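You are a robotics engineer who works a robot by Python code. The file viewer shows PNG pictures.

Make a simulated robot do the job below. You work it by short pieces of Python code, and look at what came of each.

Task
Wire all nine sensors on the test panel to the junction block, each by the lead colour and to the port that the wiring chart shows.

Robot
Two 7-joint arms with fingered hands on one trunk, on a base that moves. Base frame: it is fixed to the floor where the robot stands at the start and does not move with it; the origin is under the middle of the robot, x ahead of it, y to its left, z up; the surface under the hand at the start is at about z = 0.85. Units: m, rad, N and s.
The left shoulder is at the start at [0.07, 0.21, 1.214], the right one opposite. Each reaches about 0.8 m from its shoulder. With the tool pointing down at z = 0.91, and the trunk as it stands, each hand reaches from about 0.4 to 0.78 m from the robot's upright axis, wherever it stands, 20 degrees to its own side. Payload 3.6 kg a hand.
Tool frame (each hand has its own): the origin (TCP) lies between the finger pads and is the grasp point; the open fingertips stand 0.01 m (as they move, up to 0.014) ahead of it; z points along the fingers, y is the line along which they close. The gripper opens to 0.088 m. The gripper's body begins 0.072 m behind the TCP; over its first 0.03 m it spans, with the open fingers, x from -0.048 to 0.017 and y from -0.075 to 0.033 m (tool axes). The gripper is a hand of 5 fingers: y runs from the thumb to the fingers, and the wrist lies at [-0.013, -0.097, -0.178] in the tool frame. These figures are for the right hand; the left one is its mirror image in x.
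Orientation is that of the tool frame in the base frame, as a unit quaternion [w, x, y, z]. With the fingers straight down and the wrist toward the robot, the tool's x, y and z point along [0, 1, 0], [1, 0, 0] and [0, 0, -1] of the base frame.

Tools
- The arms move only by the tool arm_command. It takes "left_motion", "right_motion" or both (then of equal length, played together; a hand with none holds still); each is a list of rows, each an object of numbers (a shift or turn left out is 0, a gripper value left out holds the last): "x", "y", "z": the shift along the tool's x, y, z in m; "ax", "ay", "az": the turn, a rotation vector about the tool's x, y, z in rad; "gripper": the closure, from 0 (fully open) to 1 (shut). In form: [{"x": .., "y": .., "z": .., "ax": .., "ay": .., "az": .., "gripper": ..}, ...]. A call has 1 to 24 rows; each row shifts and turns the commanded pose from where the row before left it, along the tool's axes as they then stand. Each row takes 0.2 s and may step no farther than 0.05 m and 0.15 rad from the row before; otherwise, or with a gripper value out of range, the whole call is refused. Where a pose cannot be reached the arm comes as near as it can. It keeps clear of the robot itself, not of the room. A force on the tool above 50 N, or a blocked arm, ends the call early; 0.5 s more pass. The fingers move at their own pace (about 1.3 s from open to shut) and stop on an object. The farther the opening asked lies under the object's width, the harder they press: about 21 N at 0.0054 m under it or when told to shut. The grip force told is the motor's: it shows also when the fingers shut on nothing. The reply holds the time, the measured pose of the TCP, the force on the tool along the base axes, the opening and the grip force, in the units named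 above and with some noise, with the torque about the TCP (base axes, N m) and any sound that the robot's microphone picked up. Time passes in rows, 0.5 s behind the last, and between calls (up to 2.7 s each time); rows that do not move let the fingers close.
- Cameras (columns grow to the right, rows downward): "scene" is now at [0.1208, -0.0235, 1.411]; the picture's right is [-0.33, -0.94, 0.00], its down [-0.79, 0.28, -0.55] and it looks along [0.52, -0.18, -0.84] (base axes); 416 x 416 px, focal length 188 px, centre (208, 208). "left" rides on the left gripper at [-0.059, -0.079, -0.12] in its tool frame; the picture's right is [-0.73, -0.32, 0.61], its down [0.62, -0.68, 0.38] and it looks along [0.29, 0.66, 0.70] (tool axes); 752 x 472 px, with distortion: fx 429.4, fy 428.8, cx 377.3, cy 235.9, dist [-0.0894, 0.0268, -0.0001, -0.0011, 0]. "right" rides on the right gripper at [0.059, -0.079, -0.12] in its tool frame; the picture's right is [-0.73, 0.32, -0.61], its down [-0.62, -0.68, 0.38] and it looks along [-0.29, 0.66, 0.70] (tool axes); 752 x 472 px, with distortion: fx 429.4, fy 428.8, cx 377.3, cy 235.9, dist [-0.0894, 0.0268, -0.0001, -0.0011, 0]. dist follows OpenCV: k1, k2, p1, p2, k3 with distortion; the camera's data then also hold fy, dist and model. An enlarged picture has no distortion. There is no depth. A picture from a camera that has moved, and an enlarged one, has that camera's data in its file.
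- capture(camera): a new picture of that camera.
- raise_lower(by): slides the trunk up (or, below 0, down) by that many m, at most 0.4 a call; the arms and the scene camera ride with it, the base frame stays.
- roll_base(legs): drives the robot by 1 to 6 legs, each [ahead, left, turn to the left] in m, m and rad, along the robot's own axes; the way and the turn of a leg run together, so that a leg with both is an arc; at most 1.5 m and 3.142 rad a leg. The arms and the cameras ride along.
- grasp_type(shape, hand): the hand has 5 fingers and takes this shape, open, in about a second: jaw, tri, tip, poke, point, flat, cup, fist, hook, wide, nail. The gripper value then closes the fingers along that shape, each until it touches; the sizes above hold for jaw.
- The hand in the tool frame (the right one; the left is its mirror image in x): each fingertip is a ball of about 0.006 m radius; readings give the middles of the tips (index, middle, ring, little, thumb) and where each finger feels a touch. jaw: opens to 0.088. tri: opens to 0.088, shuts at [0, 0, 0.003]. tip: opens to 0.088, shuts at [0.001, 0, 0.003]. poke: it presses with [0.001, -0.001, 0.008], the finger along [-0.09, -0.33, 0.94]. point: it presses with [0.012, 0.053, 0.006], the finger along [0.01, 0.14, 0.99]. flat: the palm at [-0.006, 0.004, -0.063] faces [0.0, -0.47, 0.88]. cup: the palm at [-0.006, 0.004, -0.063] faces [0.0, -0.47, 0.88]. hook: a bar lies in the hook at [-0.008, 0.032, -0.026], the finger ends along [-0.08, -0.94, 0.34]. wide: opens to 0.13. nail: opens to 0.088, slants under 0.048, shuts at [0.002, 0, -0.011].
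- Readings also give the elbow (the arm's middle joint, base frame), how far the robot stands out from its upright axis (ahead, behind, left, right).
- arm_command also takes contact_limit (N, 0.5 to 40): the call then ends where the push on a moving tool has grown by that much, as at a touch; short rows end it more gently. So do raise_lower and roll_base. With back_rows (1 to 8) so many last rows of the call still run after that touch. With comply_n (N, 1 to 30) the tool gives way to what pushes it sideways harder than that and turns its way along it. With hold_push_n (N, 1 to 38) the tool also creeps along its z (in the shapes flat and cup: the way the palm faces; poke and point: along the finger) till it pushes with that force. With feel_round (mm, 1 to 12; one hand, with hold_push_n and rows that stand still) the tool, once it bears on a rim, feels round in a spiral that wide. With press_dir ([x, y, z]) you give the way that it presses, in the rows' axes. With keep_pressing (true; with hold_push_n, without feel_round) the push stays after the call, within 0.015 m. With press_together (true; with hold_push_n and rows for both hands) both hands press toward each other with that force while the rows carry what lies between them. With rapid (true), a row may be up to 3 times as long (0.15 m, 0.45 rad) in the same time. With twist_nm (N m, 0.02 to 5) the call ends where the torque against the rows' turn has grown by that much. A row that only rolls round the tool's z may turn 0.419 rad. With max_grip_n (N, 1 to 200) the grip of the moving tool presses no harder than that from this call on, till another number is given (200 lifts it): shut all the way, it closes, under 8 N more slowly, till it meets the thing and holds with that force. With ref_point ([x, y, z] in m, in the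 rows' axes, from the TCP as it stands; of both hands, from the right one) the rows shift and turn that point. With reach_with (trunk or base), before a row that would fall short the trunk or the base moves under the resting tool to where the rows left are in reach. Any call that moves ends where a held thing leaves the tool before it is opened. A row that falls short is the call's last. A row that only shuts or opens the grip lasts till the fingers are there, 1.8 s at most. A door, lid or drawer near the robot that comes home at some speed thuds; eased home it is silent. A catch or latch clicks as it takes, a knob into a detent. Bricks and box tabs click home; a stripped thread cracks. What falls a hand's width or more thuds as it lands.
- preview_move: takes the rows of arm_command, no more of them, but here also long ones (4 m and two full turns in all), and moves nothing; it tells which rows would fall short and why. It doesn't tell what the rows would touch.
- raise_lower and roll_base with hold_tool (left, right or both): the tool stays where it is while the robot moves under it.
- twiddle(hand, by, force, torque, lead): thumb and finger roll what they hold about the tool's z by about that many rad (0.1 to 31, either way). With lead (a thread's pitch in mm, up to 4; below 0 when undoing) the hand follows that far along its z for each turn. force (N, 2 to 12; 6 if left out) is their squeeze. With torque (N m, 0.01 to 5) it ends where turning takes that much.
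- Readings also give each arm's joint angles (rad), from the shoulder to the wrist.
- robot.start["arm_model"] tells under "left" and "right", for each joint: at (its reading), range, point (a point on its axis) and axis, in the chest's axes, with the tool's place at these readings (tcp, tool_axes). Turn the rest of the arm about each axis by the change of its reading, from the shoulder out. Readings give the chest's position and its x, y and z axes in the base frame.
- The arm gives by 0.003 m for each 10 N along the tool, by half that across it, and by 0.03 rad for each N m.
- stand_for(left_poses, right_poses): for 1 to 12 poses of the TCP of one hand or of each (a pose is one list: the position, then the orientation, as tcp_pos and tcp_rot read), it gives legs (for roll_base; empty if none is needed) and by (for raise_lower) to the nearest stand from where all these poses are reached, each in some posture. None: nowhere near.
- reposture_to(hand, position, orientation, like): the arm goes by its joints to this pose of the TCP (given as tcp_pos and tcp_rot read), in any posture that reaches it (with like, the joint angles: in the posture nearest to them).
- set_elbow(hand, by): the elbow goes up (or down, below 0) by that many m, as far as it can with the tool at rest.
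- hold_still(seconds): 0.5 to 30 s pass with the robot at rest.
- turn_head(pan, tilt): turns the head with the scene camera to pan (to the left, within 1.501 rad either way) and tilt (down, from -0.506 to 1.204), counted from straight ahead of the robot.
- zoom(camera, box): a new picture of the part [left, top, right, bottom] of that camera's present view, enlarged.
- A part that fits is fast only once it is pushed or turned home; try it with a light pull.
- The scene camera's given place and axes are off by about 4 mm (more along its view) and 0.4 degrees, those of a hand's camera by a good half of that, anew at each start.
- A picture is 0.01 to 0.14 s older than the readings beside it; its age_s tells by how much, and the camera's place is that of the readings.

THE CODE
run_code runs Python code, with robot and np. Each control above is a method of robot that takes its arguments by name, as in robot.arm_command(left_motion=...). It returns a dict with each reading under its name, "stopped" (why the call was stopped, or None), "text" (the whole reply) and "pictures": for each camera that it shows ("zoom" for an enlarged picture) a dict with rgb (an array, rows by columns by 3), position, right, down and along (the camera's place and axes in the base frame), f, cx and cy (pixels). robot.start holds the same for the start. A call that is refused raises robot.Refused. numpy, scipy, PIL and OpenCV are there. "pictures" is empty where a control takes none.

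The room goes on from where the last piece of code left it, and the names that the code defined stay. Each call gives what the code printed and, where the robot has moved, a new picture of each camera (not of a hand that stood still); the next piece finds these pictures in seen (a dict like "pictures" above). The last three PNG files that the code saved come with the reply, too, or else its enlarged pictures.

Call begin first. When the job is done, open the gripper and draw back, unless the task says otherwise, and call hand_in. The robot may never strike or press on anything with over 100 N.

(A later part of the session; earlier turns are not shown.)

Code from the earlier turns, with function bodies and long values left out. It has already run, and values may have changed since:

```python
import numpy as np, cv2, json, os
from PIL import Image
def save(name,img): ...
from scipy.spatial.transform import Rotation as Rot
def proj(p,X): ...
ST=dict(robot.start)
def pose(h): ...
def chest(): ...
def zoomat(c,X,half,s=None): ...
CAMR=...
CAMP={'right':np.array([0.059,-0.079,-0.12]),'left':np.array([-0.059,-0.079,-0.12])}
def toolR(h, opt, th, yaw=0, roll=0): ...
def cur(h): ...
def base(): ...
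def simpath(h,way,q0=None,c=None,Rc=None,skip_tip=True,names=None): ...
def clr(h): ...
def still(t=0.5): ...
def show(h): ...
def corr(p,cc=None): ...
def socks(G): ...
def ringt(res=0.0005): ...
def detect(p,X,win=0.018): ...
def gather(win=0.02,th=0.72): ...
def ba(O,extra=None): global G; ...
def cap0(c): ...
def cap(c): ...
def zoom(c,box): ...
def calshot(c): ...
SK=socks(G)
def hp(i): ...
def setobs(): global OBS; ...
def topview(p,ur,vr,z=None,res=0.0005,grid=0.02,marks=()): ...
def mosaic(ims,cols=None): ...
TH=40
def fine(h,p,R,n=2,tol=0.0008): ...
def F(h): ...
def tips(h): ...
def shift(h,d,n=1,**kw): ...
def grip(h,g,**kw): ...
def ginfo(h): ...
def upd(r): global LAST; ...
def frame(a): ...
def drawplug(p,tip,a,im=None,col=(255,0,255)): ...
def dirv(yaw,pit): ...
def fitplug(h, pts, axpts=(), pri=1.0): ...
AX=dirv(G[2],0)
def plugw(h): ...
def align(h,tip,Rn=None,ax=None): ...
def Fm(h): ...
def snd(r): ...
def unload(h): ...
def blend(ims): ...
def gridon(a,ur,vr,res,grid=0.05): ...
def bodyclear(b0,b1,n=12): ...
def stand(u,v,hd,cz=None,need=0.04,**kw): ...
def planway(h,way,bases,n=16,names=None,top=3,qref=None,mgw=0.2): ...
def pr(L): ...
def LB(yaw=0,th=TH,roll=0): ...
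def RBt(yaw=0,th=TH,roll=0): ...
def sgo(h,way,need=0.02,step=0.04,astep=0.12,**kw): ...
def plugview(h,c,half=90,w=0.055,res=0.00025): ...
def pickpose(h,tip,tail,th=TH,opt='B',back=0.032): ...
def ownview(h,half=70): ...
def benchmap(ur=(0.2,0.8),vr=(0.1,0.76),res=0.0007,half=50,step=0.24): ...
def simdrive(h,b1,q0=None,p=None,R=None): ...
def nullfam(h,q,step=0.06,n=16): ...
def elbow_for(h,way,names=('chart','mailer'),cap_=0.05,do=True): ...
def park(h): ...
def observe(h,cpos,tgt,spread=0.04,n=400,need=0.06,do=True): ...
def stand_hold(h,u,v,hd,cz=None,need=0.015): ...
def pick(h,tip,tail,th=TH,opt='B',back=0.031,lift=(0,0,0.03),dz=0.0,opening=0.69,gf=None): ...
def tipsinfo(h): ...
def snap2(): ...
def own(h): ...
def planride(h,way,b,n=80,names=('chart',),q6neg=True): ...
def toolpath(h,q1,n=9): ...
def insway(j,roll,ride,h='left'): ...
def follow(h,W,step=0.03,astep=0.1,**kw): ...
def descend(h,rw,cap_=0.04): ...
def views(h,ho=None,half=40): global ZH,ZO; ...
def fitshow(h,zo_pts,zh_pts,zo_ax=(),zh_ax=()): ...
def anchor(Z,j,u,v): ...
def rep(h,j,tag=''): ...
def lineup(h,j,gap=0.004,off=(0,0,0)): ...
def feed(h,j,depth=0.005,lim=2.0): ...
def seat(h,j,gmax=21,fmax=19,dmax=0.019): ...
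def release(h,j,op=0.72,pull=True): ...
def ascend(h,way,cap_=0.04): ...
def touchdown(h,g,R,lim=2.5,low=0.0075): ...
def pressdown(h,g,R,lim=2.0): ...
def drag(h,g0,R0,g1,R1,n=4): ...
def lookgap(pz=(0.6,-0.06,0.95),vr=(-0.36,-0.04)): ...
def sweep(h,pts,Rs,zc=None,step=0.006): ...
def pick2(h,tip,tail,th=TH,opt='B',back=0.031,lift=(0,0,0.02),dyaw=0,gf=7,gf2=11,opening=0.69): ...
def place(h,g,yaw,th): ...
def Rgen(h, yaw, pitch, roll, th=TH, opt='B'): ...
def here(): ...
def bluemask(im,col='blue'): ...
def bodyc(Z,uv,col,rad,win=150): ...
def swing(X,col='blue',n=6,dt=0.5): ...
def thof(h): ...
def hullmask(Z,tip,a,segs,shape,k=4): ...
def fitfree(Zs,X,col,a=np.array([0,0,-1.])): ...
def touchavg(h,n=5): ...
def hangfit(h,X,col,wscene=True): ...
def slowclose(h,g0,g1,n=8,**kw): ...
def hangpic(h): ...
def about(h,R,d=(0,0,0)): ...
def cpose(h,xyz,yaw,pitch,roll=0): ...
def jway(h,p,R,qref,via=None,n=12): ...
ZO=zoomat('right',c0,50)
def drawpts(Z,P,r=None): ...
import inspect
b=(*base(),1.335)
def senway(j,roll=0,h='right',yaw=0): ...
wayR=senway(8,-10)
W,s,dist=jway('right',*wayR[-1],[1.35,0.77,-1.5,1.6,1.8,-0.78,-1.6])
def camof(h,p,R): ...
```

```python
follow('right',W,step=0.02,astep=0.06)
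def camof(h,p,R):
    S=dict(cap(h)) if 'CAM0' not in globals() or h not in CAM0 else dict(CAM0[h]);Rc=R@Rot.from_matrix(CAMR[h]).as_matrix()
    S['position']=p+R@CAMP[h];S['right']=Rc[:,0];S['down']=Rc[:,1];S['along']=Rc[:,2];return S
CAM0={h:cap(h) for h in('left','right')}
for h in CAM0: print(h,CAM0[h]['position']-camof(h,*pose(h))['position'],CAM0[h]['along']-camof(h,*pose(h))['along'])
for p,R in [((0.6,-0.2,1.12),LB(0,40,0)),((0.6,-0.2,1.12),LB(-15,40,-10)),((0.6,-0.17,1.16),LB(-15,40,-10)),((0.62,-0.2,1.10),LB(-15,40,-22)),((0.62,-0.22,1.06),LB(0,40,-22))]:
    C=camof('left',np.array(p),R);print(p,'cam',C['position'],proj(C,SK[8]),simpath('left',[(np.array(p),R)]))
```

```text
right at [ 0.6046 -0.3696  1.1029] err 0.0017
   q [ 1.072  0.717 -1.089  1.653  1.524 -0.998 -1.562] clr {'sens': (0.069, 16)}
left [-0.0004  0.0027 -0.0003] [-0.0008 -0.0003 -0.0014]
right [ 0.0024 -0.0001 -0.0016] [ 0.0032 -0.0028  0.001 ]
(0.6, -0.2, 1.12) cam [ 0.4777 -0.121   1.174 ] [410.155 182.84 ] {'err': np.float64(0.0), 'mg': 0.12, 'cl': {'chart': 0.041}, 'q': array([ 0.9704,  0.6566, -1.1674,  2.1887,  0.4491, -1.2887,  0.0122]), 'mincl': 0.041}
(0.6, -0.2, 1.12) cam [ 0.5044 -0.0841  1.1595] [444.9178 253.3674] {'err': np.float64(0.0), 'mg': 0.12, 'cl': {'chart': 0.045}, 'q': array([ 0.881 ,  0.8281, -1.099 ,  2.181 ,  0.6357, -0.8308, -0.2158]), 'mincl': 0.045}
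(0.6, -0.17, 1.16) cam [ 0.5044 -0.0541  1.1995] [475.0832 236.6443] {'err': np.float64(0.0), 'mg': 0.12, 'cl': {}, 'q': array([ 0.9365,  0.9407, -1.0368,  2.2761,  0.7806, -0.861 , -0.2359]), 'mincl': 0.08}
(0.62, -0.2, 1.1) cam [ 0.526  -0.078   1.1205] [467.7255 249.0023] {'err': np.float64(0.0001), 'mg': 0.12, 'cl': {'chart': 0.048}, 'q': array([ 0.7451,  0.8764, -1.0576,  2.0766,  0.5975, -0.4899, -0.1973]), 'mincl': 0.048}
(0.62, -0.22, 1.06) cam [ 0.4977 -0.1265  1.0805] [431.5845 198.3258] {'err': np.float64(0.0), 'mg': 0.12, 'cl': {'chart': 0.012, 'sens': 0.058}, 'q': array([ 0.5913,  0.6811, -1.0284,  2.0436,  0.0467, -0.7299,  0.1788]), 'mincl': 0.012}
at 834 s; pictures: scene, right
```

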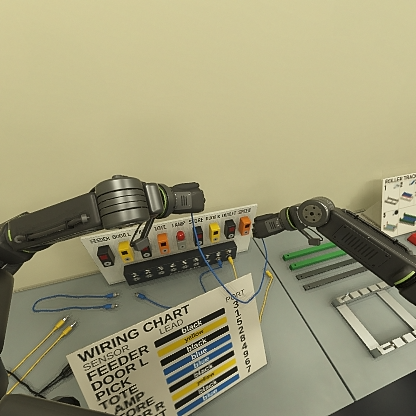

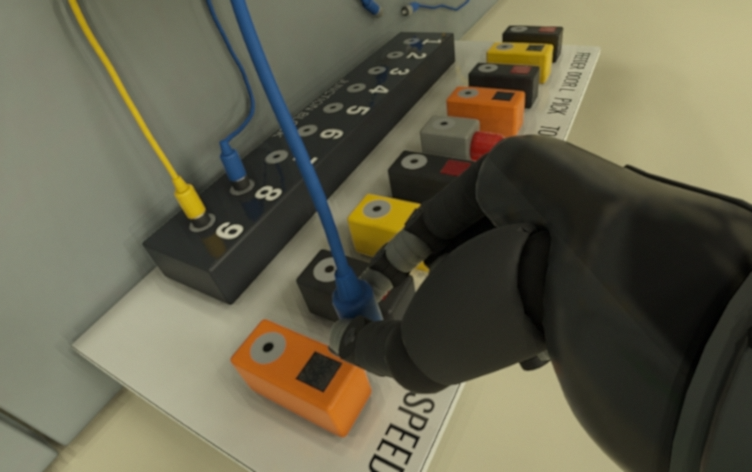

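```python
PLO=(np.array([0.615,-0.2,1.125]),LB(-3,40,-10))
print(proj(camof('left',*PLO),SK[8]))
elbow_for('left',[PLO]);sgo('left',[PLO],step=0.02,astep=0.06)
sgo('right',[wayR[1]],step=0.015,astep=0.06);still(1);tipsinfo('right');tipsinfo('left')
views('right',half=30)
```

```text
[459.6968 191.8766]
elbow: now d 0.042 mg 0.14 ok True; best dz 0.000 d 0.042 mg 0.14 ok True
left at [ 0.6134 -0.1974  1.1254] err 0.0031 0.004 F [ 0.544 -0.155 -0.9  ] elbow [0.5226 0.2169 1.1868]
   q [ 0.857  0.764 -1.068  2.213  0.431 -1.037  0.   ] clr {'chart': (0.042, 31)}
right at [ 0.6316 -0.3705  1.0255] err 0.0014 0.003 F [-0.3693  0.2522  0.2   ] elbow [ 0.2382 -0.4903  1.1965]
   q [ 0.979  0.593 -1.11   1.417  1.513 -0.909 -1.747] clr {'sens': (0.035, 24)}
w 0.0091 gf 10.3 idx [ 0.6313 -0.3611  1.0206] th [ 0.632  -0.3806  1.0252] touch [array([ 0.632 , -0.3646,  1.0209]), array([ 0.632 , -0.3772,  1.0254])] F [ 0.1 -0.1 -0.2]
w 0.0033 gf 7.8 idx [ 0.6155 -0.2076  1.1246] th [ 0.6155 -0.1874  1.1221] touch [array([ 0.6157, -0.2051,  1.1238]), array([ 0.6162, -0.1917,  1.1227])] F [ 0.1  0.  -0.2]
pred ZO tip [346.4079 317.895 ] collar [381.1702 212.4953] ZH exit [1151.7384  107.822 ] base [1181.0093  197.4339]
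at 839 s; pictures: scene, right, left, a.png
```

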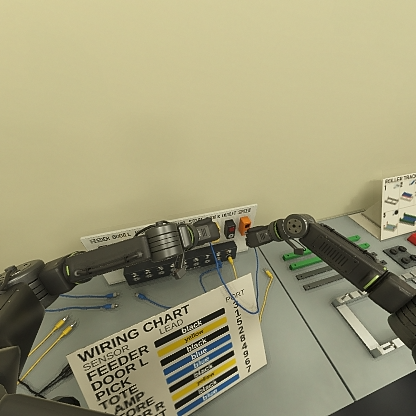

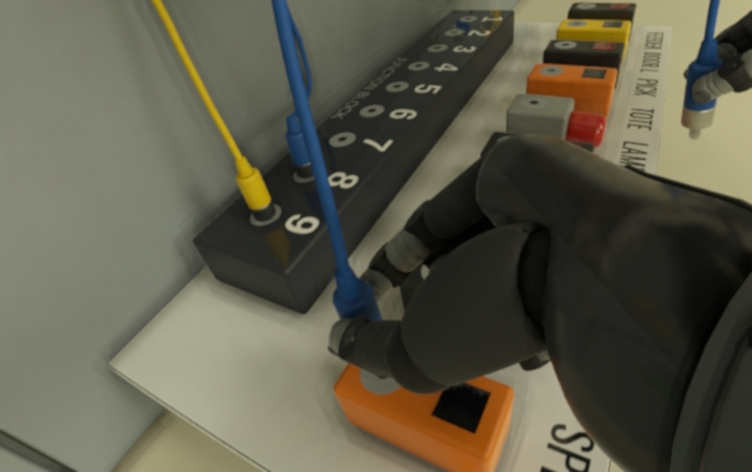

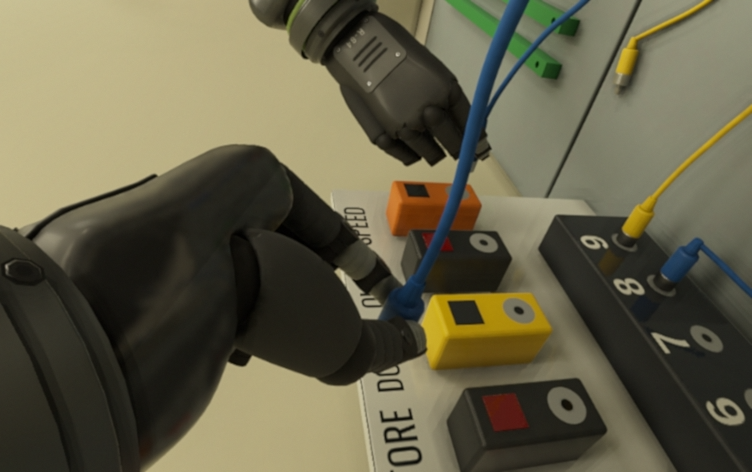

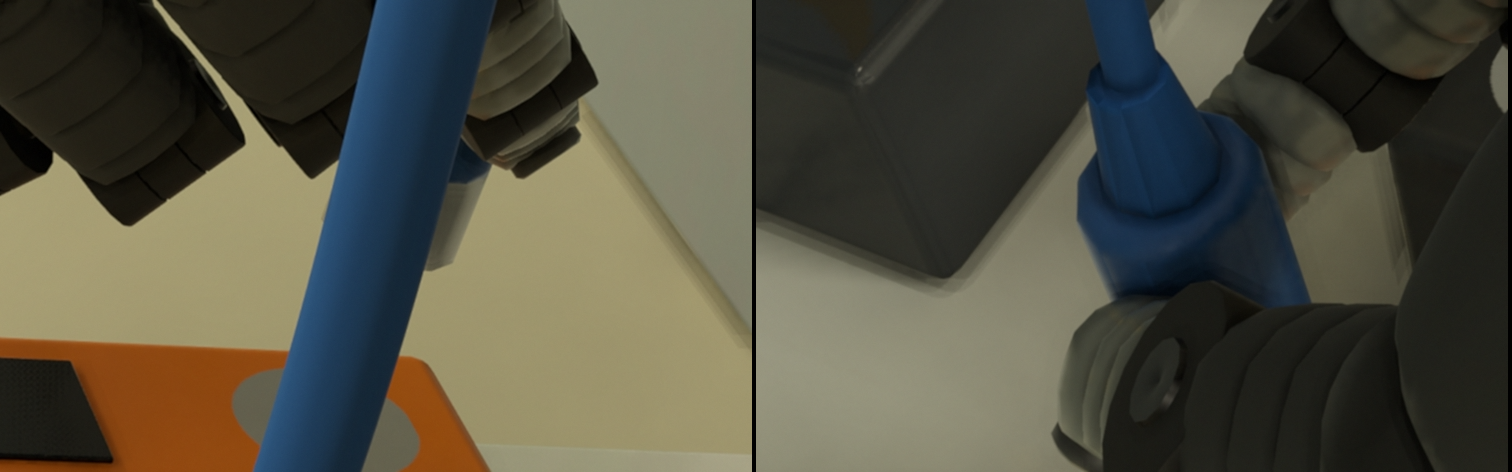

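```python
PLO=(np.array([0.615,-0.2,1.115]),LB(0,40,0))
print(proj(camof('left',*PLO),SK[8]))
sgo('left',[PLO],step=0.02,astep=0.05);still(1);tipsinfo('left')
views('right',half=30)
```

```text
[408.5242 167.9081]
left at [ 0.6147 -0.1992  1.1144] err 0.0010 0.002 F [ 0.0973 -0.1748 -0.8   ] elbow [0.5357 0.1812 1.1916]
   q [ 0.935  0.661 -1.129  2.155  0.45  -1.255 -0.037] clr {'chart': (0.041, 31), 'sens': (0.065, 17)}
w 0.0032 gf 7.5 idx [ 0.6171 -0.2091  1.1119] th [ 0.616  -0.1888  1.1129] touch [array([ 0.6168, -0.2068,  1.111 ]), array([ 0.617 , -0.1931,  1.1121])] F [-0.   0.1 -0.4]
pred ZO tip [352.8516 320.6801] collar [380.6736 210.7686] ZH exit [1152.3415  109.602 ] base [1181.6015  199.1703]
at 842 s; pictures: scene, left, a.png
```

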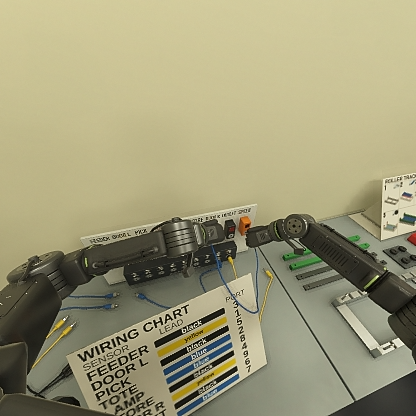

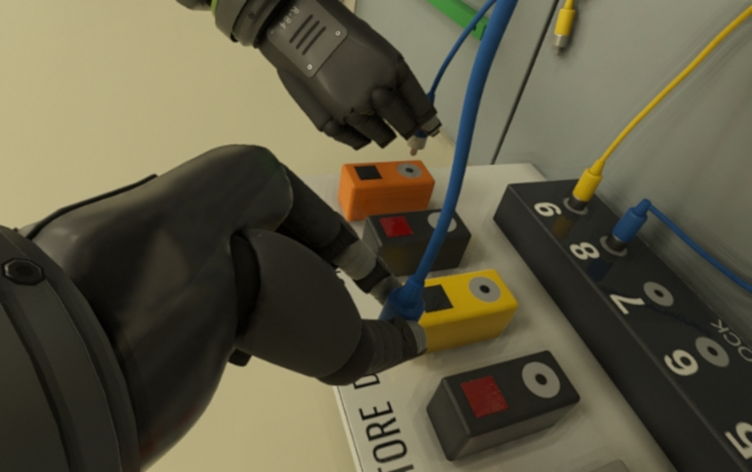

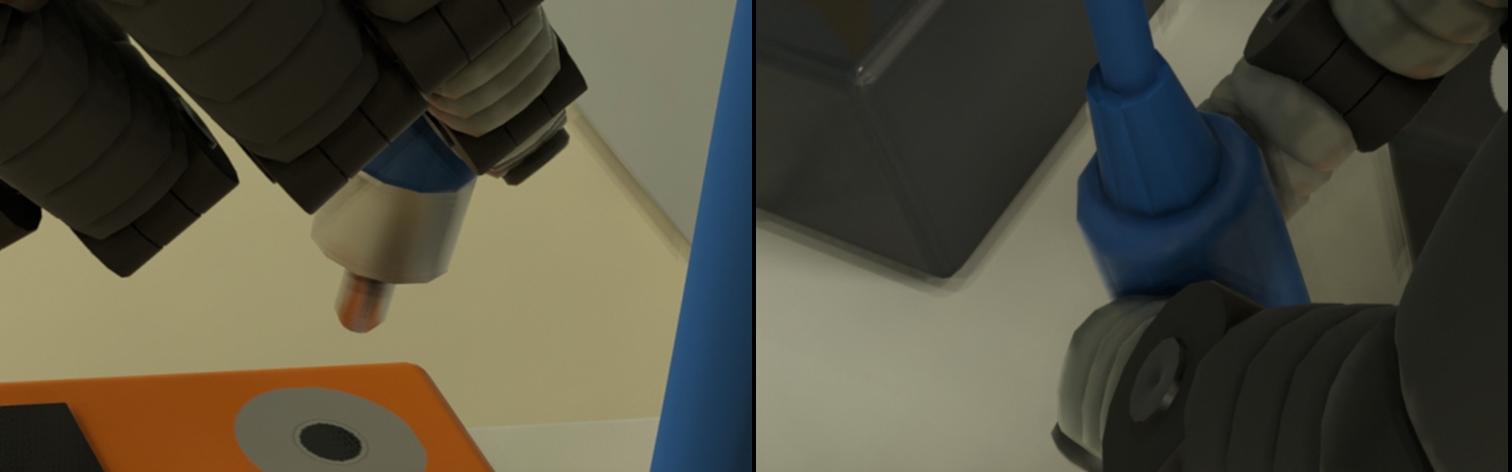

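```python
anchor(ZO,8,331,441)
fitshow('right',[(360,309,0.0025),(379,250,0.010)],[(1127,80,0.051),(1165,185,0.041)]);thof('right')
```

```text
anchor px [6.0533 2.3424] mm [0.6274 0.2428]
tip [ 0.6636 -0.3724  1.0236] yaw -2.0 pitch 2.6 grip behind tip 0.0320 off [-0.      0.0003  0.0007] cost 1.1 tool (array([-0.023 , -0.0019,  0.0223]), array([-0.7882, -0.0445,  0.6138]))
theta_eff 37.9, side -2.6
at 842 s; pictures: a.png
```

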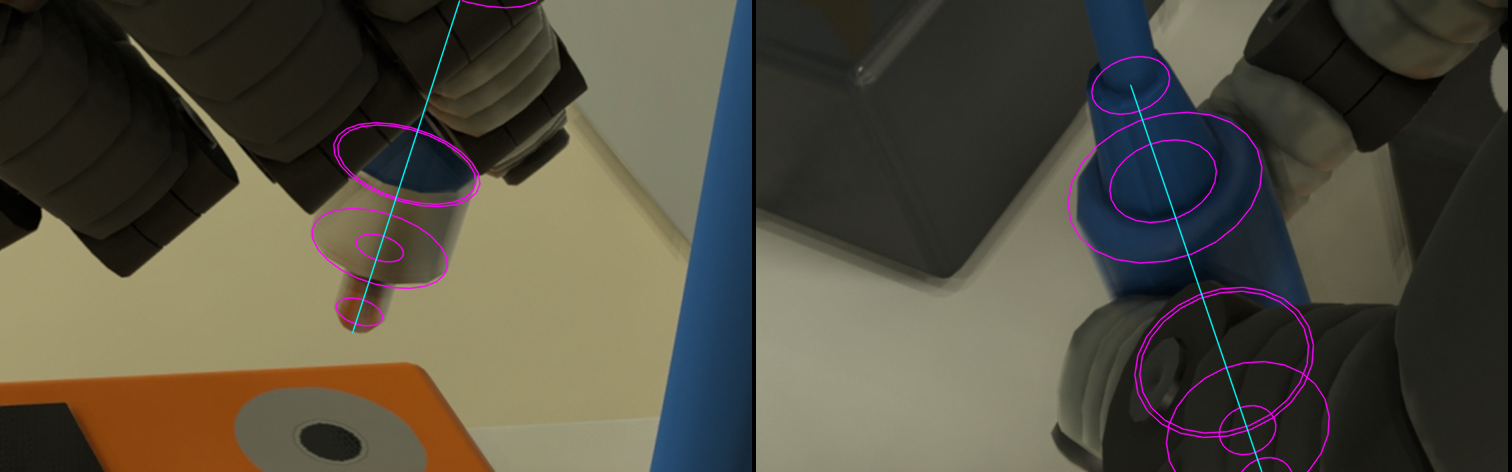

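```python
lineup('right',8);Z1=zoomat('left',SK[8]-AX*0.008,30)
feed('right',8);Z2=zoomat('left',SK[8]-AX*0.008,30)
save('a.png',mosaic([Z1['rgb'],Z2['rgb']]));tipsinfo('left')
```

```text
lined tip-sock [-2.5 -0.1  0.9] yaw -0.5 pit -0.1 F [-0.1 -0.  -0.3] w 0.0091 gf 10.1
fed tip-sock [ 4.2 -0.7 -0.1] yaw -0.5 pit -0.1 F [-0.5  0.4 -0.1] w 0.0094 gf 10.0
w 0.0026 gf 7.4 idx [ 0.6157 -0.2091  1.1101] th [ 0.6171 -0.1888  1.1136] touch [array([ 0.6152, -0.2056,  1.11  ]), array([ 0.6169, -0.1918,  1.1127])] F [-0.9 -0.2 -0.2]
at 850 s; pictures: scene, right, a.png
```

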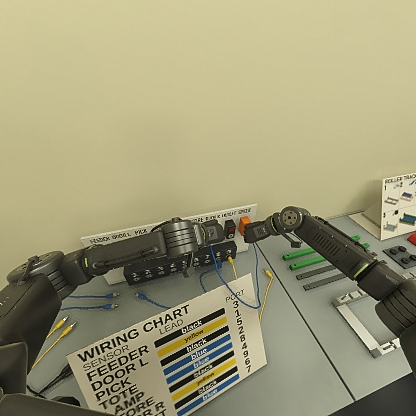

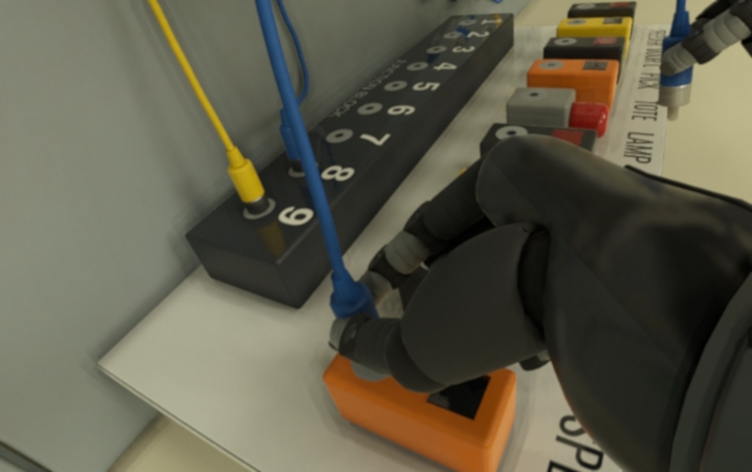

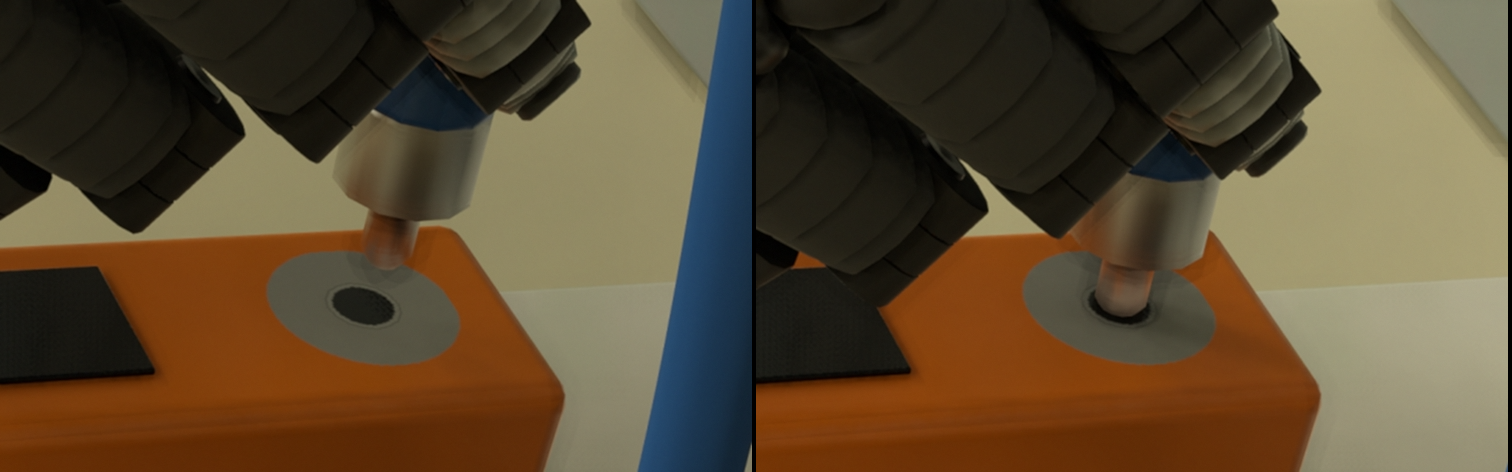

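```python
Zl=own('left');Zr=zoomat('right',tips('left')[[0,4]].mean(0),35)
save('a.png',mosaic([drawplug(Zl,*plugw('left')),Zr['rgb']]))
print(ST['left_fingertips'],LAST.get('left_touch'))
print(ST['right_fingertips'],LAST.get('right_touch'))
```

```text
[[-0.002, 0.0101, 0.0041], [0.0075, -0.0028, -0.0503], [0.0208, -0.0038, -0.0552], [0.0313, -0.004, -0.059], [0.0013, -0.0102, 0.0023]] [[-0.0024, 0.0066, 0.0038], None, None, None, [0.0006, -0.0072, 0.0029]]
[[0.0021, 0.0085, 0.0035], [-0.0067, -0.0005, -0.0502], [-0.0217, -0.0041, -0.0552], [-0.0309, -0.0044, -0.0596], [0.0022, -0.0093, 0.0018]] [[0.0015, 0.005, 0.0028], None, None, None, [0.0013, -0.0074, 0.0028]]
at 852 s; pictures: a.png
```

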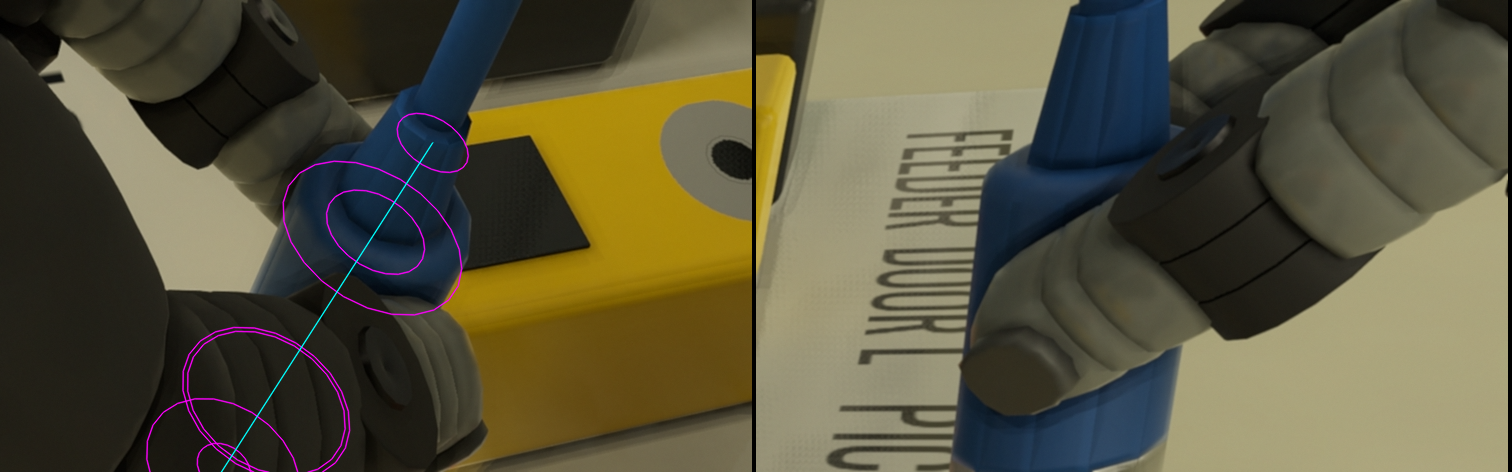

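```python
ok=seat('right',8);print(ok)
Z2=zoomat('left',SK[8]-AX*0.008,35);save('a.png',Z2['rgb']);tipsinfo('left')
```

```text
[] tip-sock [ 4.   0.2 -0.8] yaw -0.5 pit -0.1 F [-2.   0.3 -0.7] w 0.0079 gf 20.8
[] tip-sock [ 6.  -0.3 -1.1] yaw -0.3 pit -0.2 F [-3.3  1.3 -0.8] w 0.0077 gf 20.9
[] tip-sock [ 6.8  1.  -0.7] yaw -0.4 pit -0.3 F [-4.5  0.2 -0.2] w 0.0077 gf 21.7
[] tip-sock [ 6.7 -0.4 -0.9] yaw -0.5 pit -0.4 F [-6.1  1.  -0.3] w 0.0077 gf 20.6
[] tip-sock [ 7.4 -0.2 -1.2] yaw -0.5 pit -0.4 F [-7.3  0.7 -0.8] w 0.0081 gf 20.6
[] tip-sock [ 8.4 -1.  -0.7] yaw -0.4 pit -0.4 F [-9.8 -0.  -0.5] w 0.0082 gf 20.7
[] tip-sock [10.4  0.1 -0.4] yaw -0.4 pit -0.4 F [-12.    0.5  -0.4] w 0.0082 gf 21.2
['heard: snap'] tip-sock [11.4 -0.  -1.1] yaw -0.4 pit -0.4 F [-9.6  0.7 -0. ] w 0.0082 gf 20.8
True
w 0.0031 gf 7.5 idx [ 0.6151 -0.2106  1.1109] th [ 0.6147 -0.1897  1.1113] touch [array([ 0.6153, -0.2074,  1.1109]), array([ 0.6145, -0.1942,  1.1121])] F [-0.1  0.  -0.4]
at 863 s; pictures: scene, right, a.png
```

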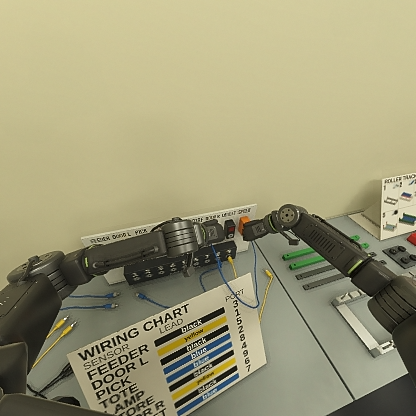

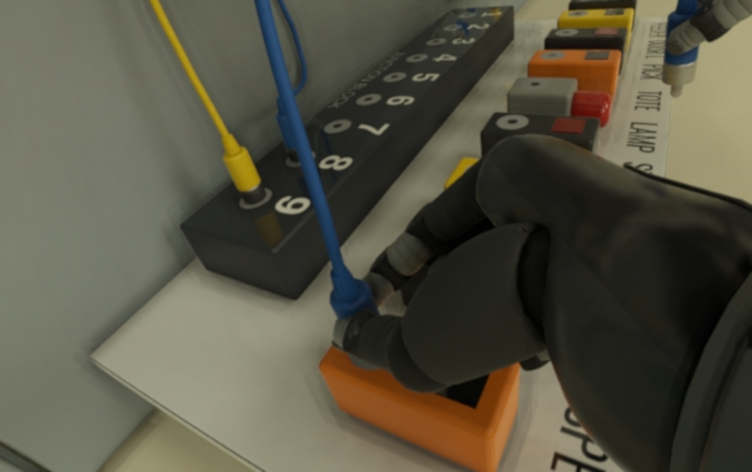

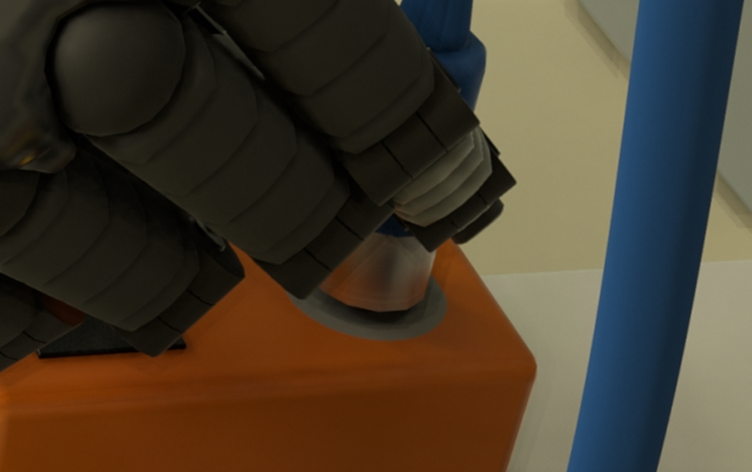

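```python
release('right',8)
sgo('right',[(SK[8]+[-0.07,-0.02,0.09],toolR('right','B',40,0,-10))],step=0.02)
Z2=zoomat('left',SK[8]-AX*0.015,35);Z3=zoomat('right',SK[8]-AX*0.015,70);save('a.png',mosaic([Z2['rgb'],Z3['rgb']]));tipsinfo('left')
```

```text
pull tip-sock [10.  -1.1 -2. ] yaw -0.6 pit -0.3 F [ 2.3 -0.5 -0.1] w 0.0078 gf 20.9
HOLDS
[]
right at [ 0.6046 -0.3906  1.1143] err 0.0008 0.005 F [-0.1945  0.3495  0.3   ] elbow [ 0.2153 -0.5224  1.2327]
   q [ 1.086  0.73  -1.056  1.609  1.571 -1.044 -1.62 ] clr {}
w 0.0051 gf 7.8 idx [ 0.617  -0.2092  1.1102] th [ 0.6164 -0.1897  1.1107] touch [array([ 0.6166, -0.2068,  1.1108]), array([ 0.6158, -0.1944,  1.1107])] F [ 0.  -0.  -0.2]
at 871 s; pictures: scene, right, a.png
```

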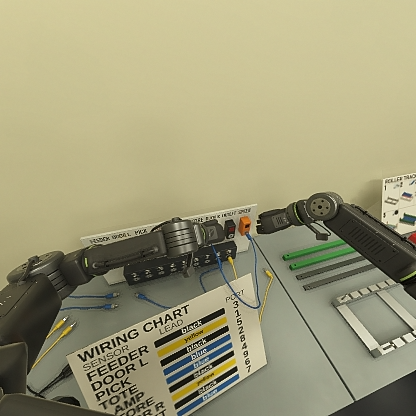

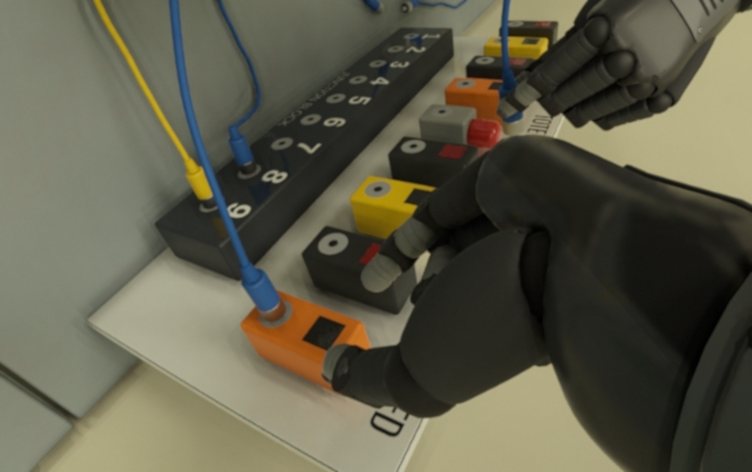

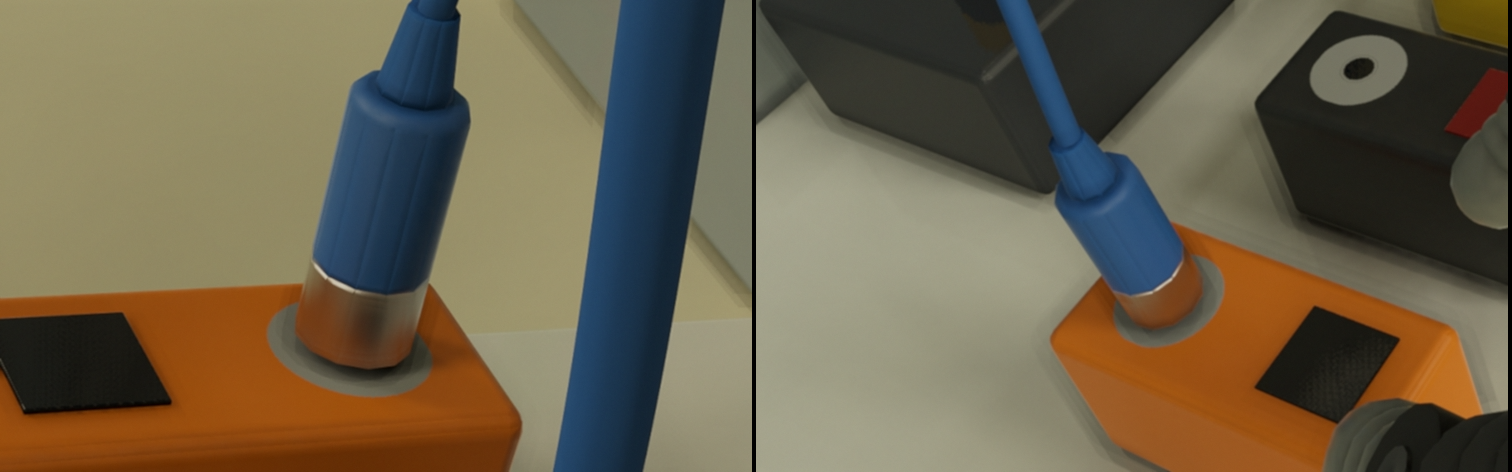

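```python
way=insway(15,-22,(np.array([0.615,-0.19,1.06]),LB(-10,40,-12)))
rw=way[::-1]
for i in range(2):
    d,ok=elbow_for('left',rw[i:3],cap_=0.04)
    assert ok and d>0.015
    sgo('left',[rw[i]],need=0.012,step=0.02,astep=0.06)
still(1);tipsinfo('left')
views('left',half=45)
```

```text
elbow: now d -0.028 mg 0.34 ok True; best dz 0.192 d 0.023 mg 0.37 ok True
   want [ 1.8102  0.6246 -2.1065  2.1539  0.4597 -0.917   0.7007] got [ 1.791  0.632 -2.091  2.152  0.456 -0.923  0.686]
left at [ 0.6142 -0.1893  1.0629] err 0.0031 0.011 F [ 0.0585 -0.3108 -0.8   ] elbow [0.5621 0.2129 1.3143]
   q [ 1.529  0.822 -2.059  2.114 -0.04  -0.621  0.815] clr {'chart': (0.029, 31), 'sens': (0.053, 17)}
elbow: now d 0.027 mg 0.48 ok True; best dz 0.000 d 0.027 mg 0.48 ok True
left at [ 0.6305 -0.1994  0.9574] err 0.0027 0.005 F [-0.2424 -0.5927  0.4   ] elbow [0.5421 0.2064 1.2204]
   q [ 1.101  0.763 -1.845  1.78  -0.504 -0.408  1.012] clr {'chart': (0.062, 14), 'sens': (0.035, 24), 'block': (0.033, 17)}
w 0.0050 gf 7.6 idx [ 0.6298 -0.2091  0.9566] th [ 0.6354 -0.1897  0.9533] touch [array([ 0.6315, -0.206 ,  0.956 ]), array([ 0.6337, -0.1931,  0.9551])] F [-0.1  0.3 -0.4]
pred ZO tip [397.3626 294.4465] collar [372.7076 221.6307] ZH exit [1180.2973  128.3659] base [1123.9277  216.7327]
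at 877 s; pictures: scene, left, a.png
```

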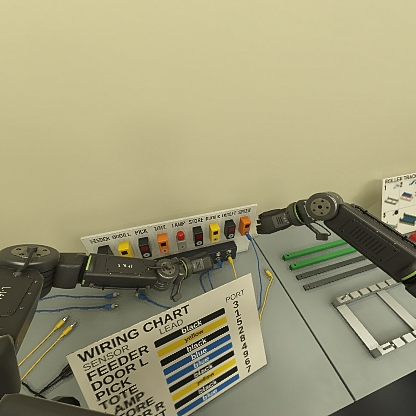

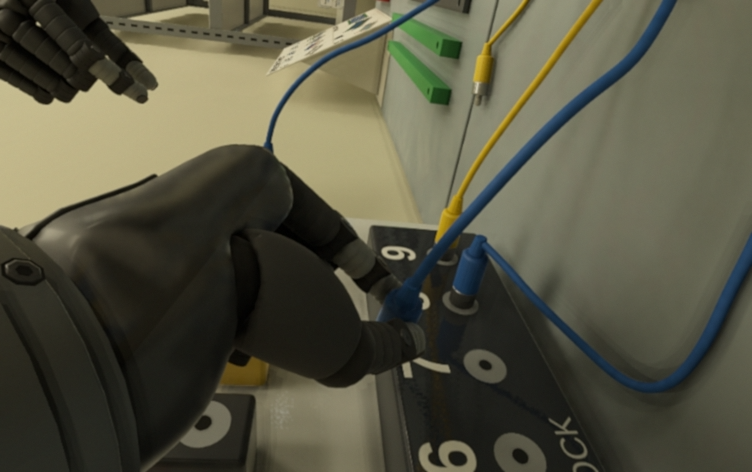

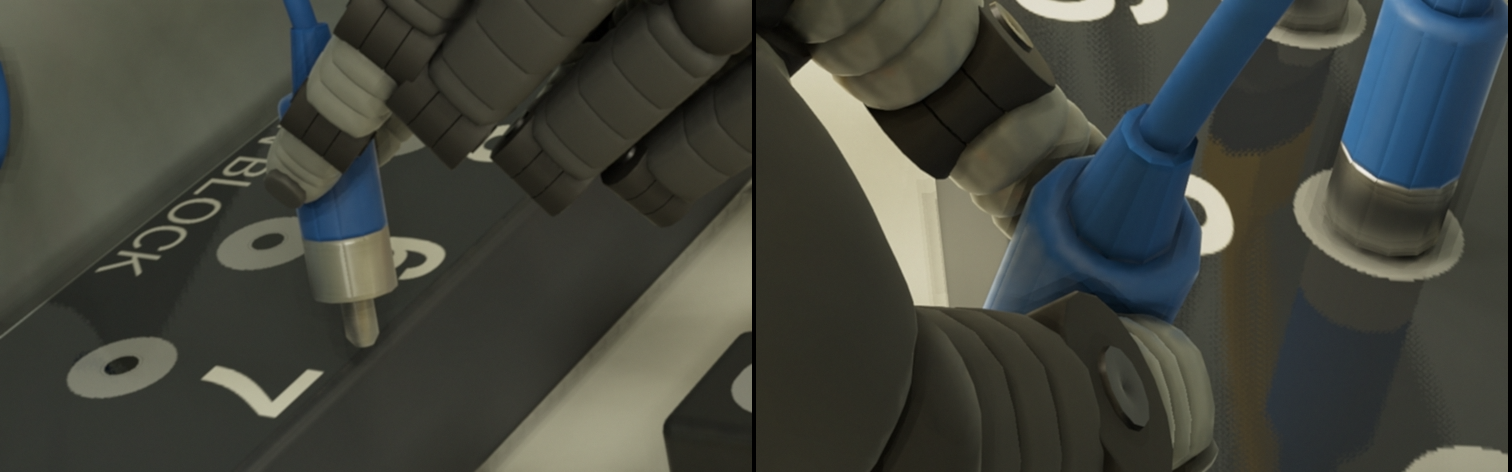

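```python
anchor(ZO,15,122,367)
fitshow('left',[(362,333,0.0025),(355,288,0.010),(345,230,0.0195)],[(1160,133,0.051),(1116,224,0.041)]);thof('left')
```

```text
anchor px [-0.0397 17.2718] mm [-0.0075  3.2637]
tip [ 0.6642 -0.2086  0.957 ] yaw -12.0 pitch 5.2 grip behind tip 0.0329 off [0.0004 0.0024 0.001 ] cost 2.6 tool (array([0.026 , 0.0014, 0.0233]), array([0.8172, 0.0224, 0.5759]))
theta_eff 35.2, side 1.3
at 877 s; pictures: a.png
```

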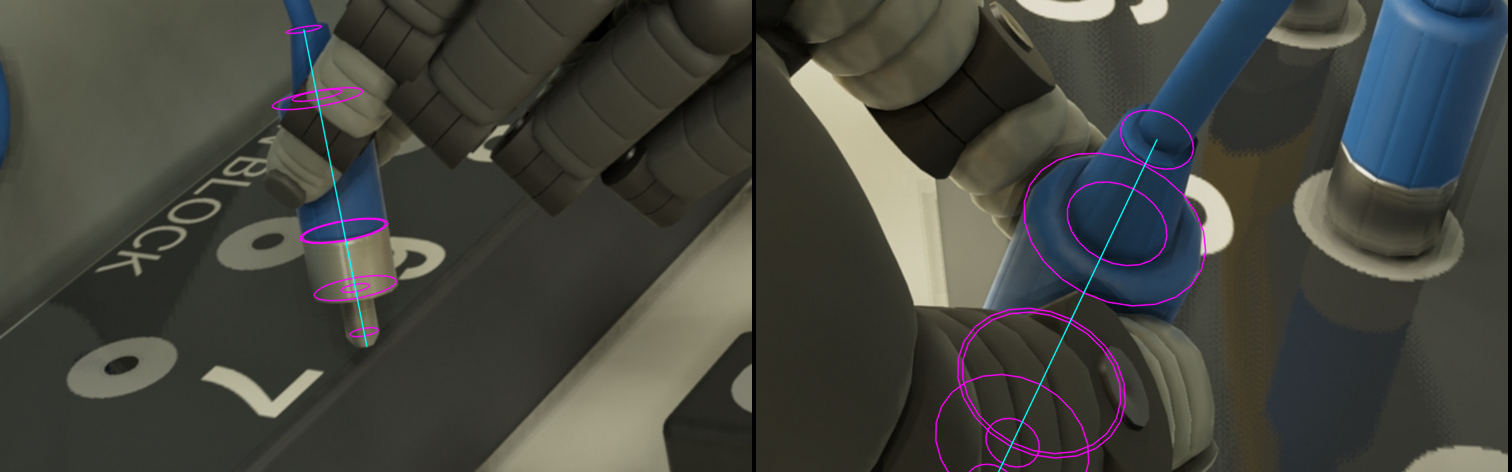

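```python
p,R=align('left',SK[15]-AX*0.009,toolR('left','B',40,0,-22))
d,ok=elbow_for('left',[(p,R),(p+AX*0.02,R)],cap_=0.04);assert ok and d>0.015
sgo('left',[(p,R)],need=0.012,step=0.012,astep=0.05);still(1);tipsinfo('left')
views('left',half=35)
```

```text
elbow: now d 0.040 mg 0.79 ok True; best dz 0.000 d 0.040 mg 0.79 ok True
left at [ 0.6289 -0.2128  0.9083] err 0.0009 0.004 F [-0.3404  0.6116  0.4   ] elbow [0.5144 0.1895 1.1599]
   q [ 0.838  0.654 -1.646  1.618 -0.66  -0.496  1.187] clr {'bench': (0.046, 17), 'chart': (0.038, 6), 'plate': (0.062, 31), 'sens': (0.049, 24), 'block': (0.031, 24)}
w 0.0040 gf 7.9 idx [ 0.6302 -0.2222  0.9085] th [ 0.6308 -0.2035  0.9022] touch [array([ 0.6317, -0.219 ,  0.9073]), array([ 0.6307, -0.2072,  0.904 ])] F [ 0.1  0.  -0.4]
pred ZO tip [401.9341 301.1809] collar [372.9636 218.9782] ZH exit [1162.3424  147.2825] base [1122.4586  230.78  ]
at 880 s; pictures: scene, left, a.png
```

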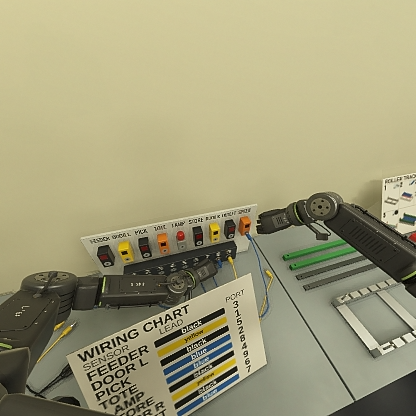

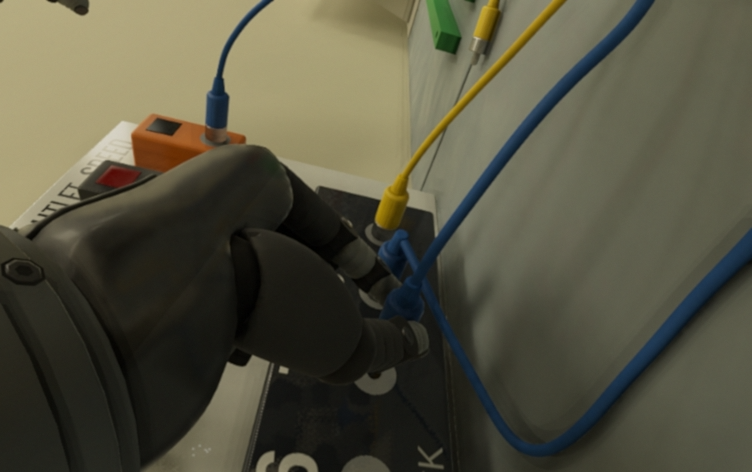

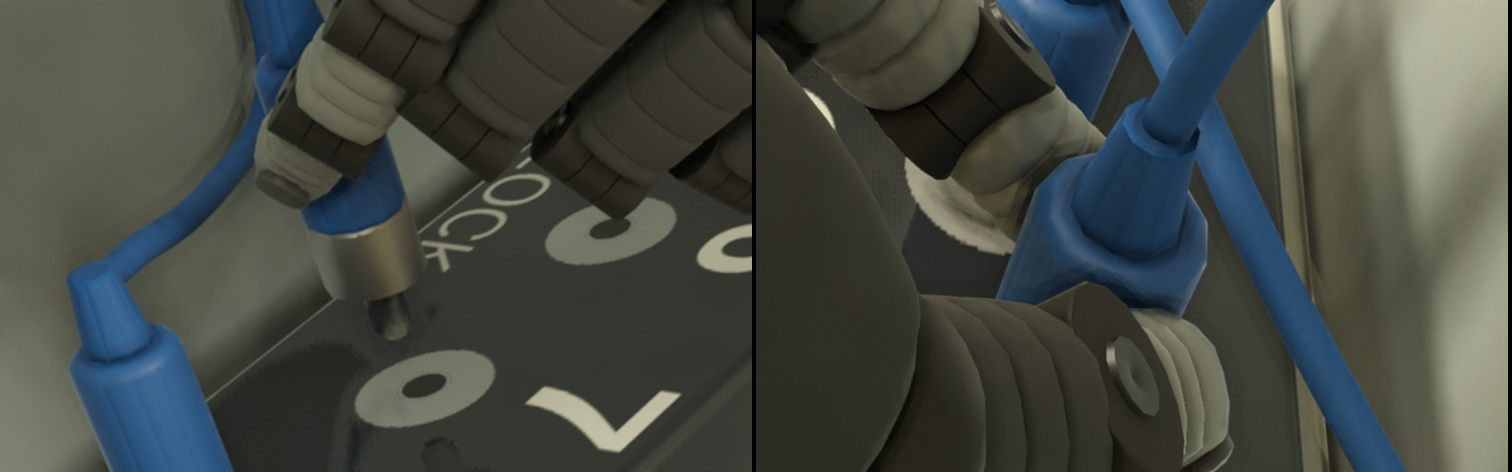

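```python
anchor(ZO,15,425,386)
fitshow('left',[(392,323,0.0025),(378,276,0.010),(358,212,0.0195)],[(1162,128,0.051),(1120,226,0.041)]);thof('left')
A=np.array(Image.open('a.png'))
lineup('left',15);Z1=zoomat('right',SK[15]-AX*0.008,30)
feed('left',15);Z2=zoomat('right',SK[15]-AX*0.008,30)
save('a.png',A);save('b.png',mosaic([Z1['rgb'],Z2['rgb']]))
```

```text
anchor px [-0.6787 19.2592] mm [-0.101   2.8648]
tip [ 0.6639 -0.2157  0.904 ] yaw 0.3 pitch -1.4 grip behind tip 0.0334 off [-0.      0.003   0.0005] cost 3.9 tool (array([0.0255, 0.0016, 0.0243]), array([0.8071, 0.0018, 0.5904]))
theta_eff 36.2, side 0.1
lined tip-sock [-3.  -0.2 -0. ] yaw -0.2 pit -0.0 F [-0.   0.1 -0.2] w 0.004 gf 8.1
STOPPED: stopped in row 11 (left hand): the force on the tool changed by as much as was asked; the commanded pose now lies on the row's line, as far along as the tool got
fed tip-sock [ 1.1  0.8 -1.8] yaw -0.2 pit -0.0 F [-0.6 -0.3  0. ] w 0.0038 gf 7.6
at 888 s; pictures: scene, left, a.png, b.png
```

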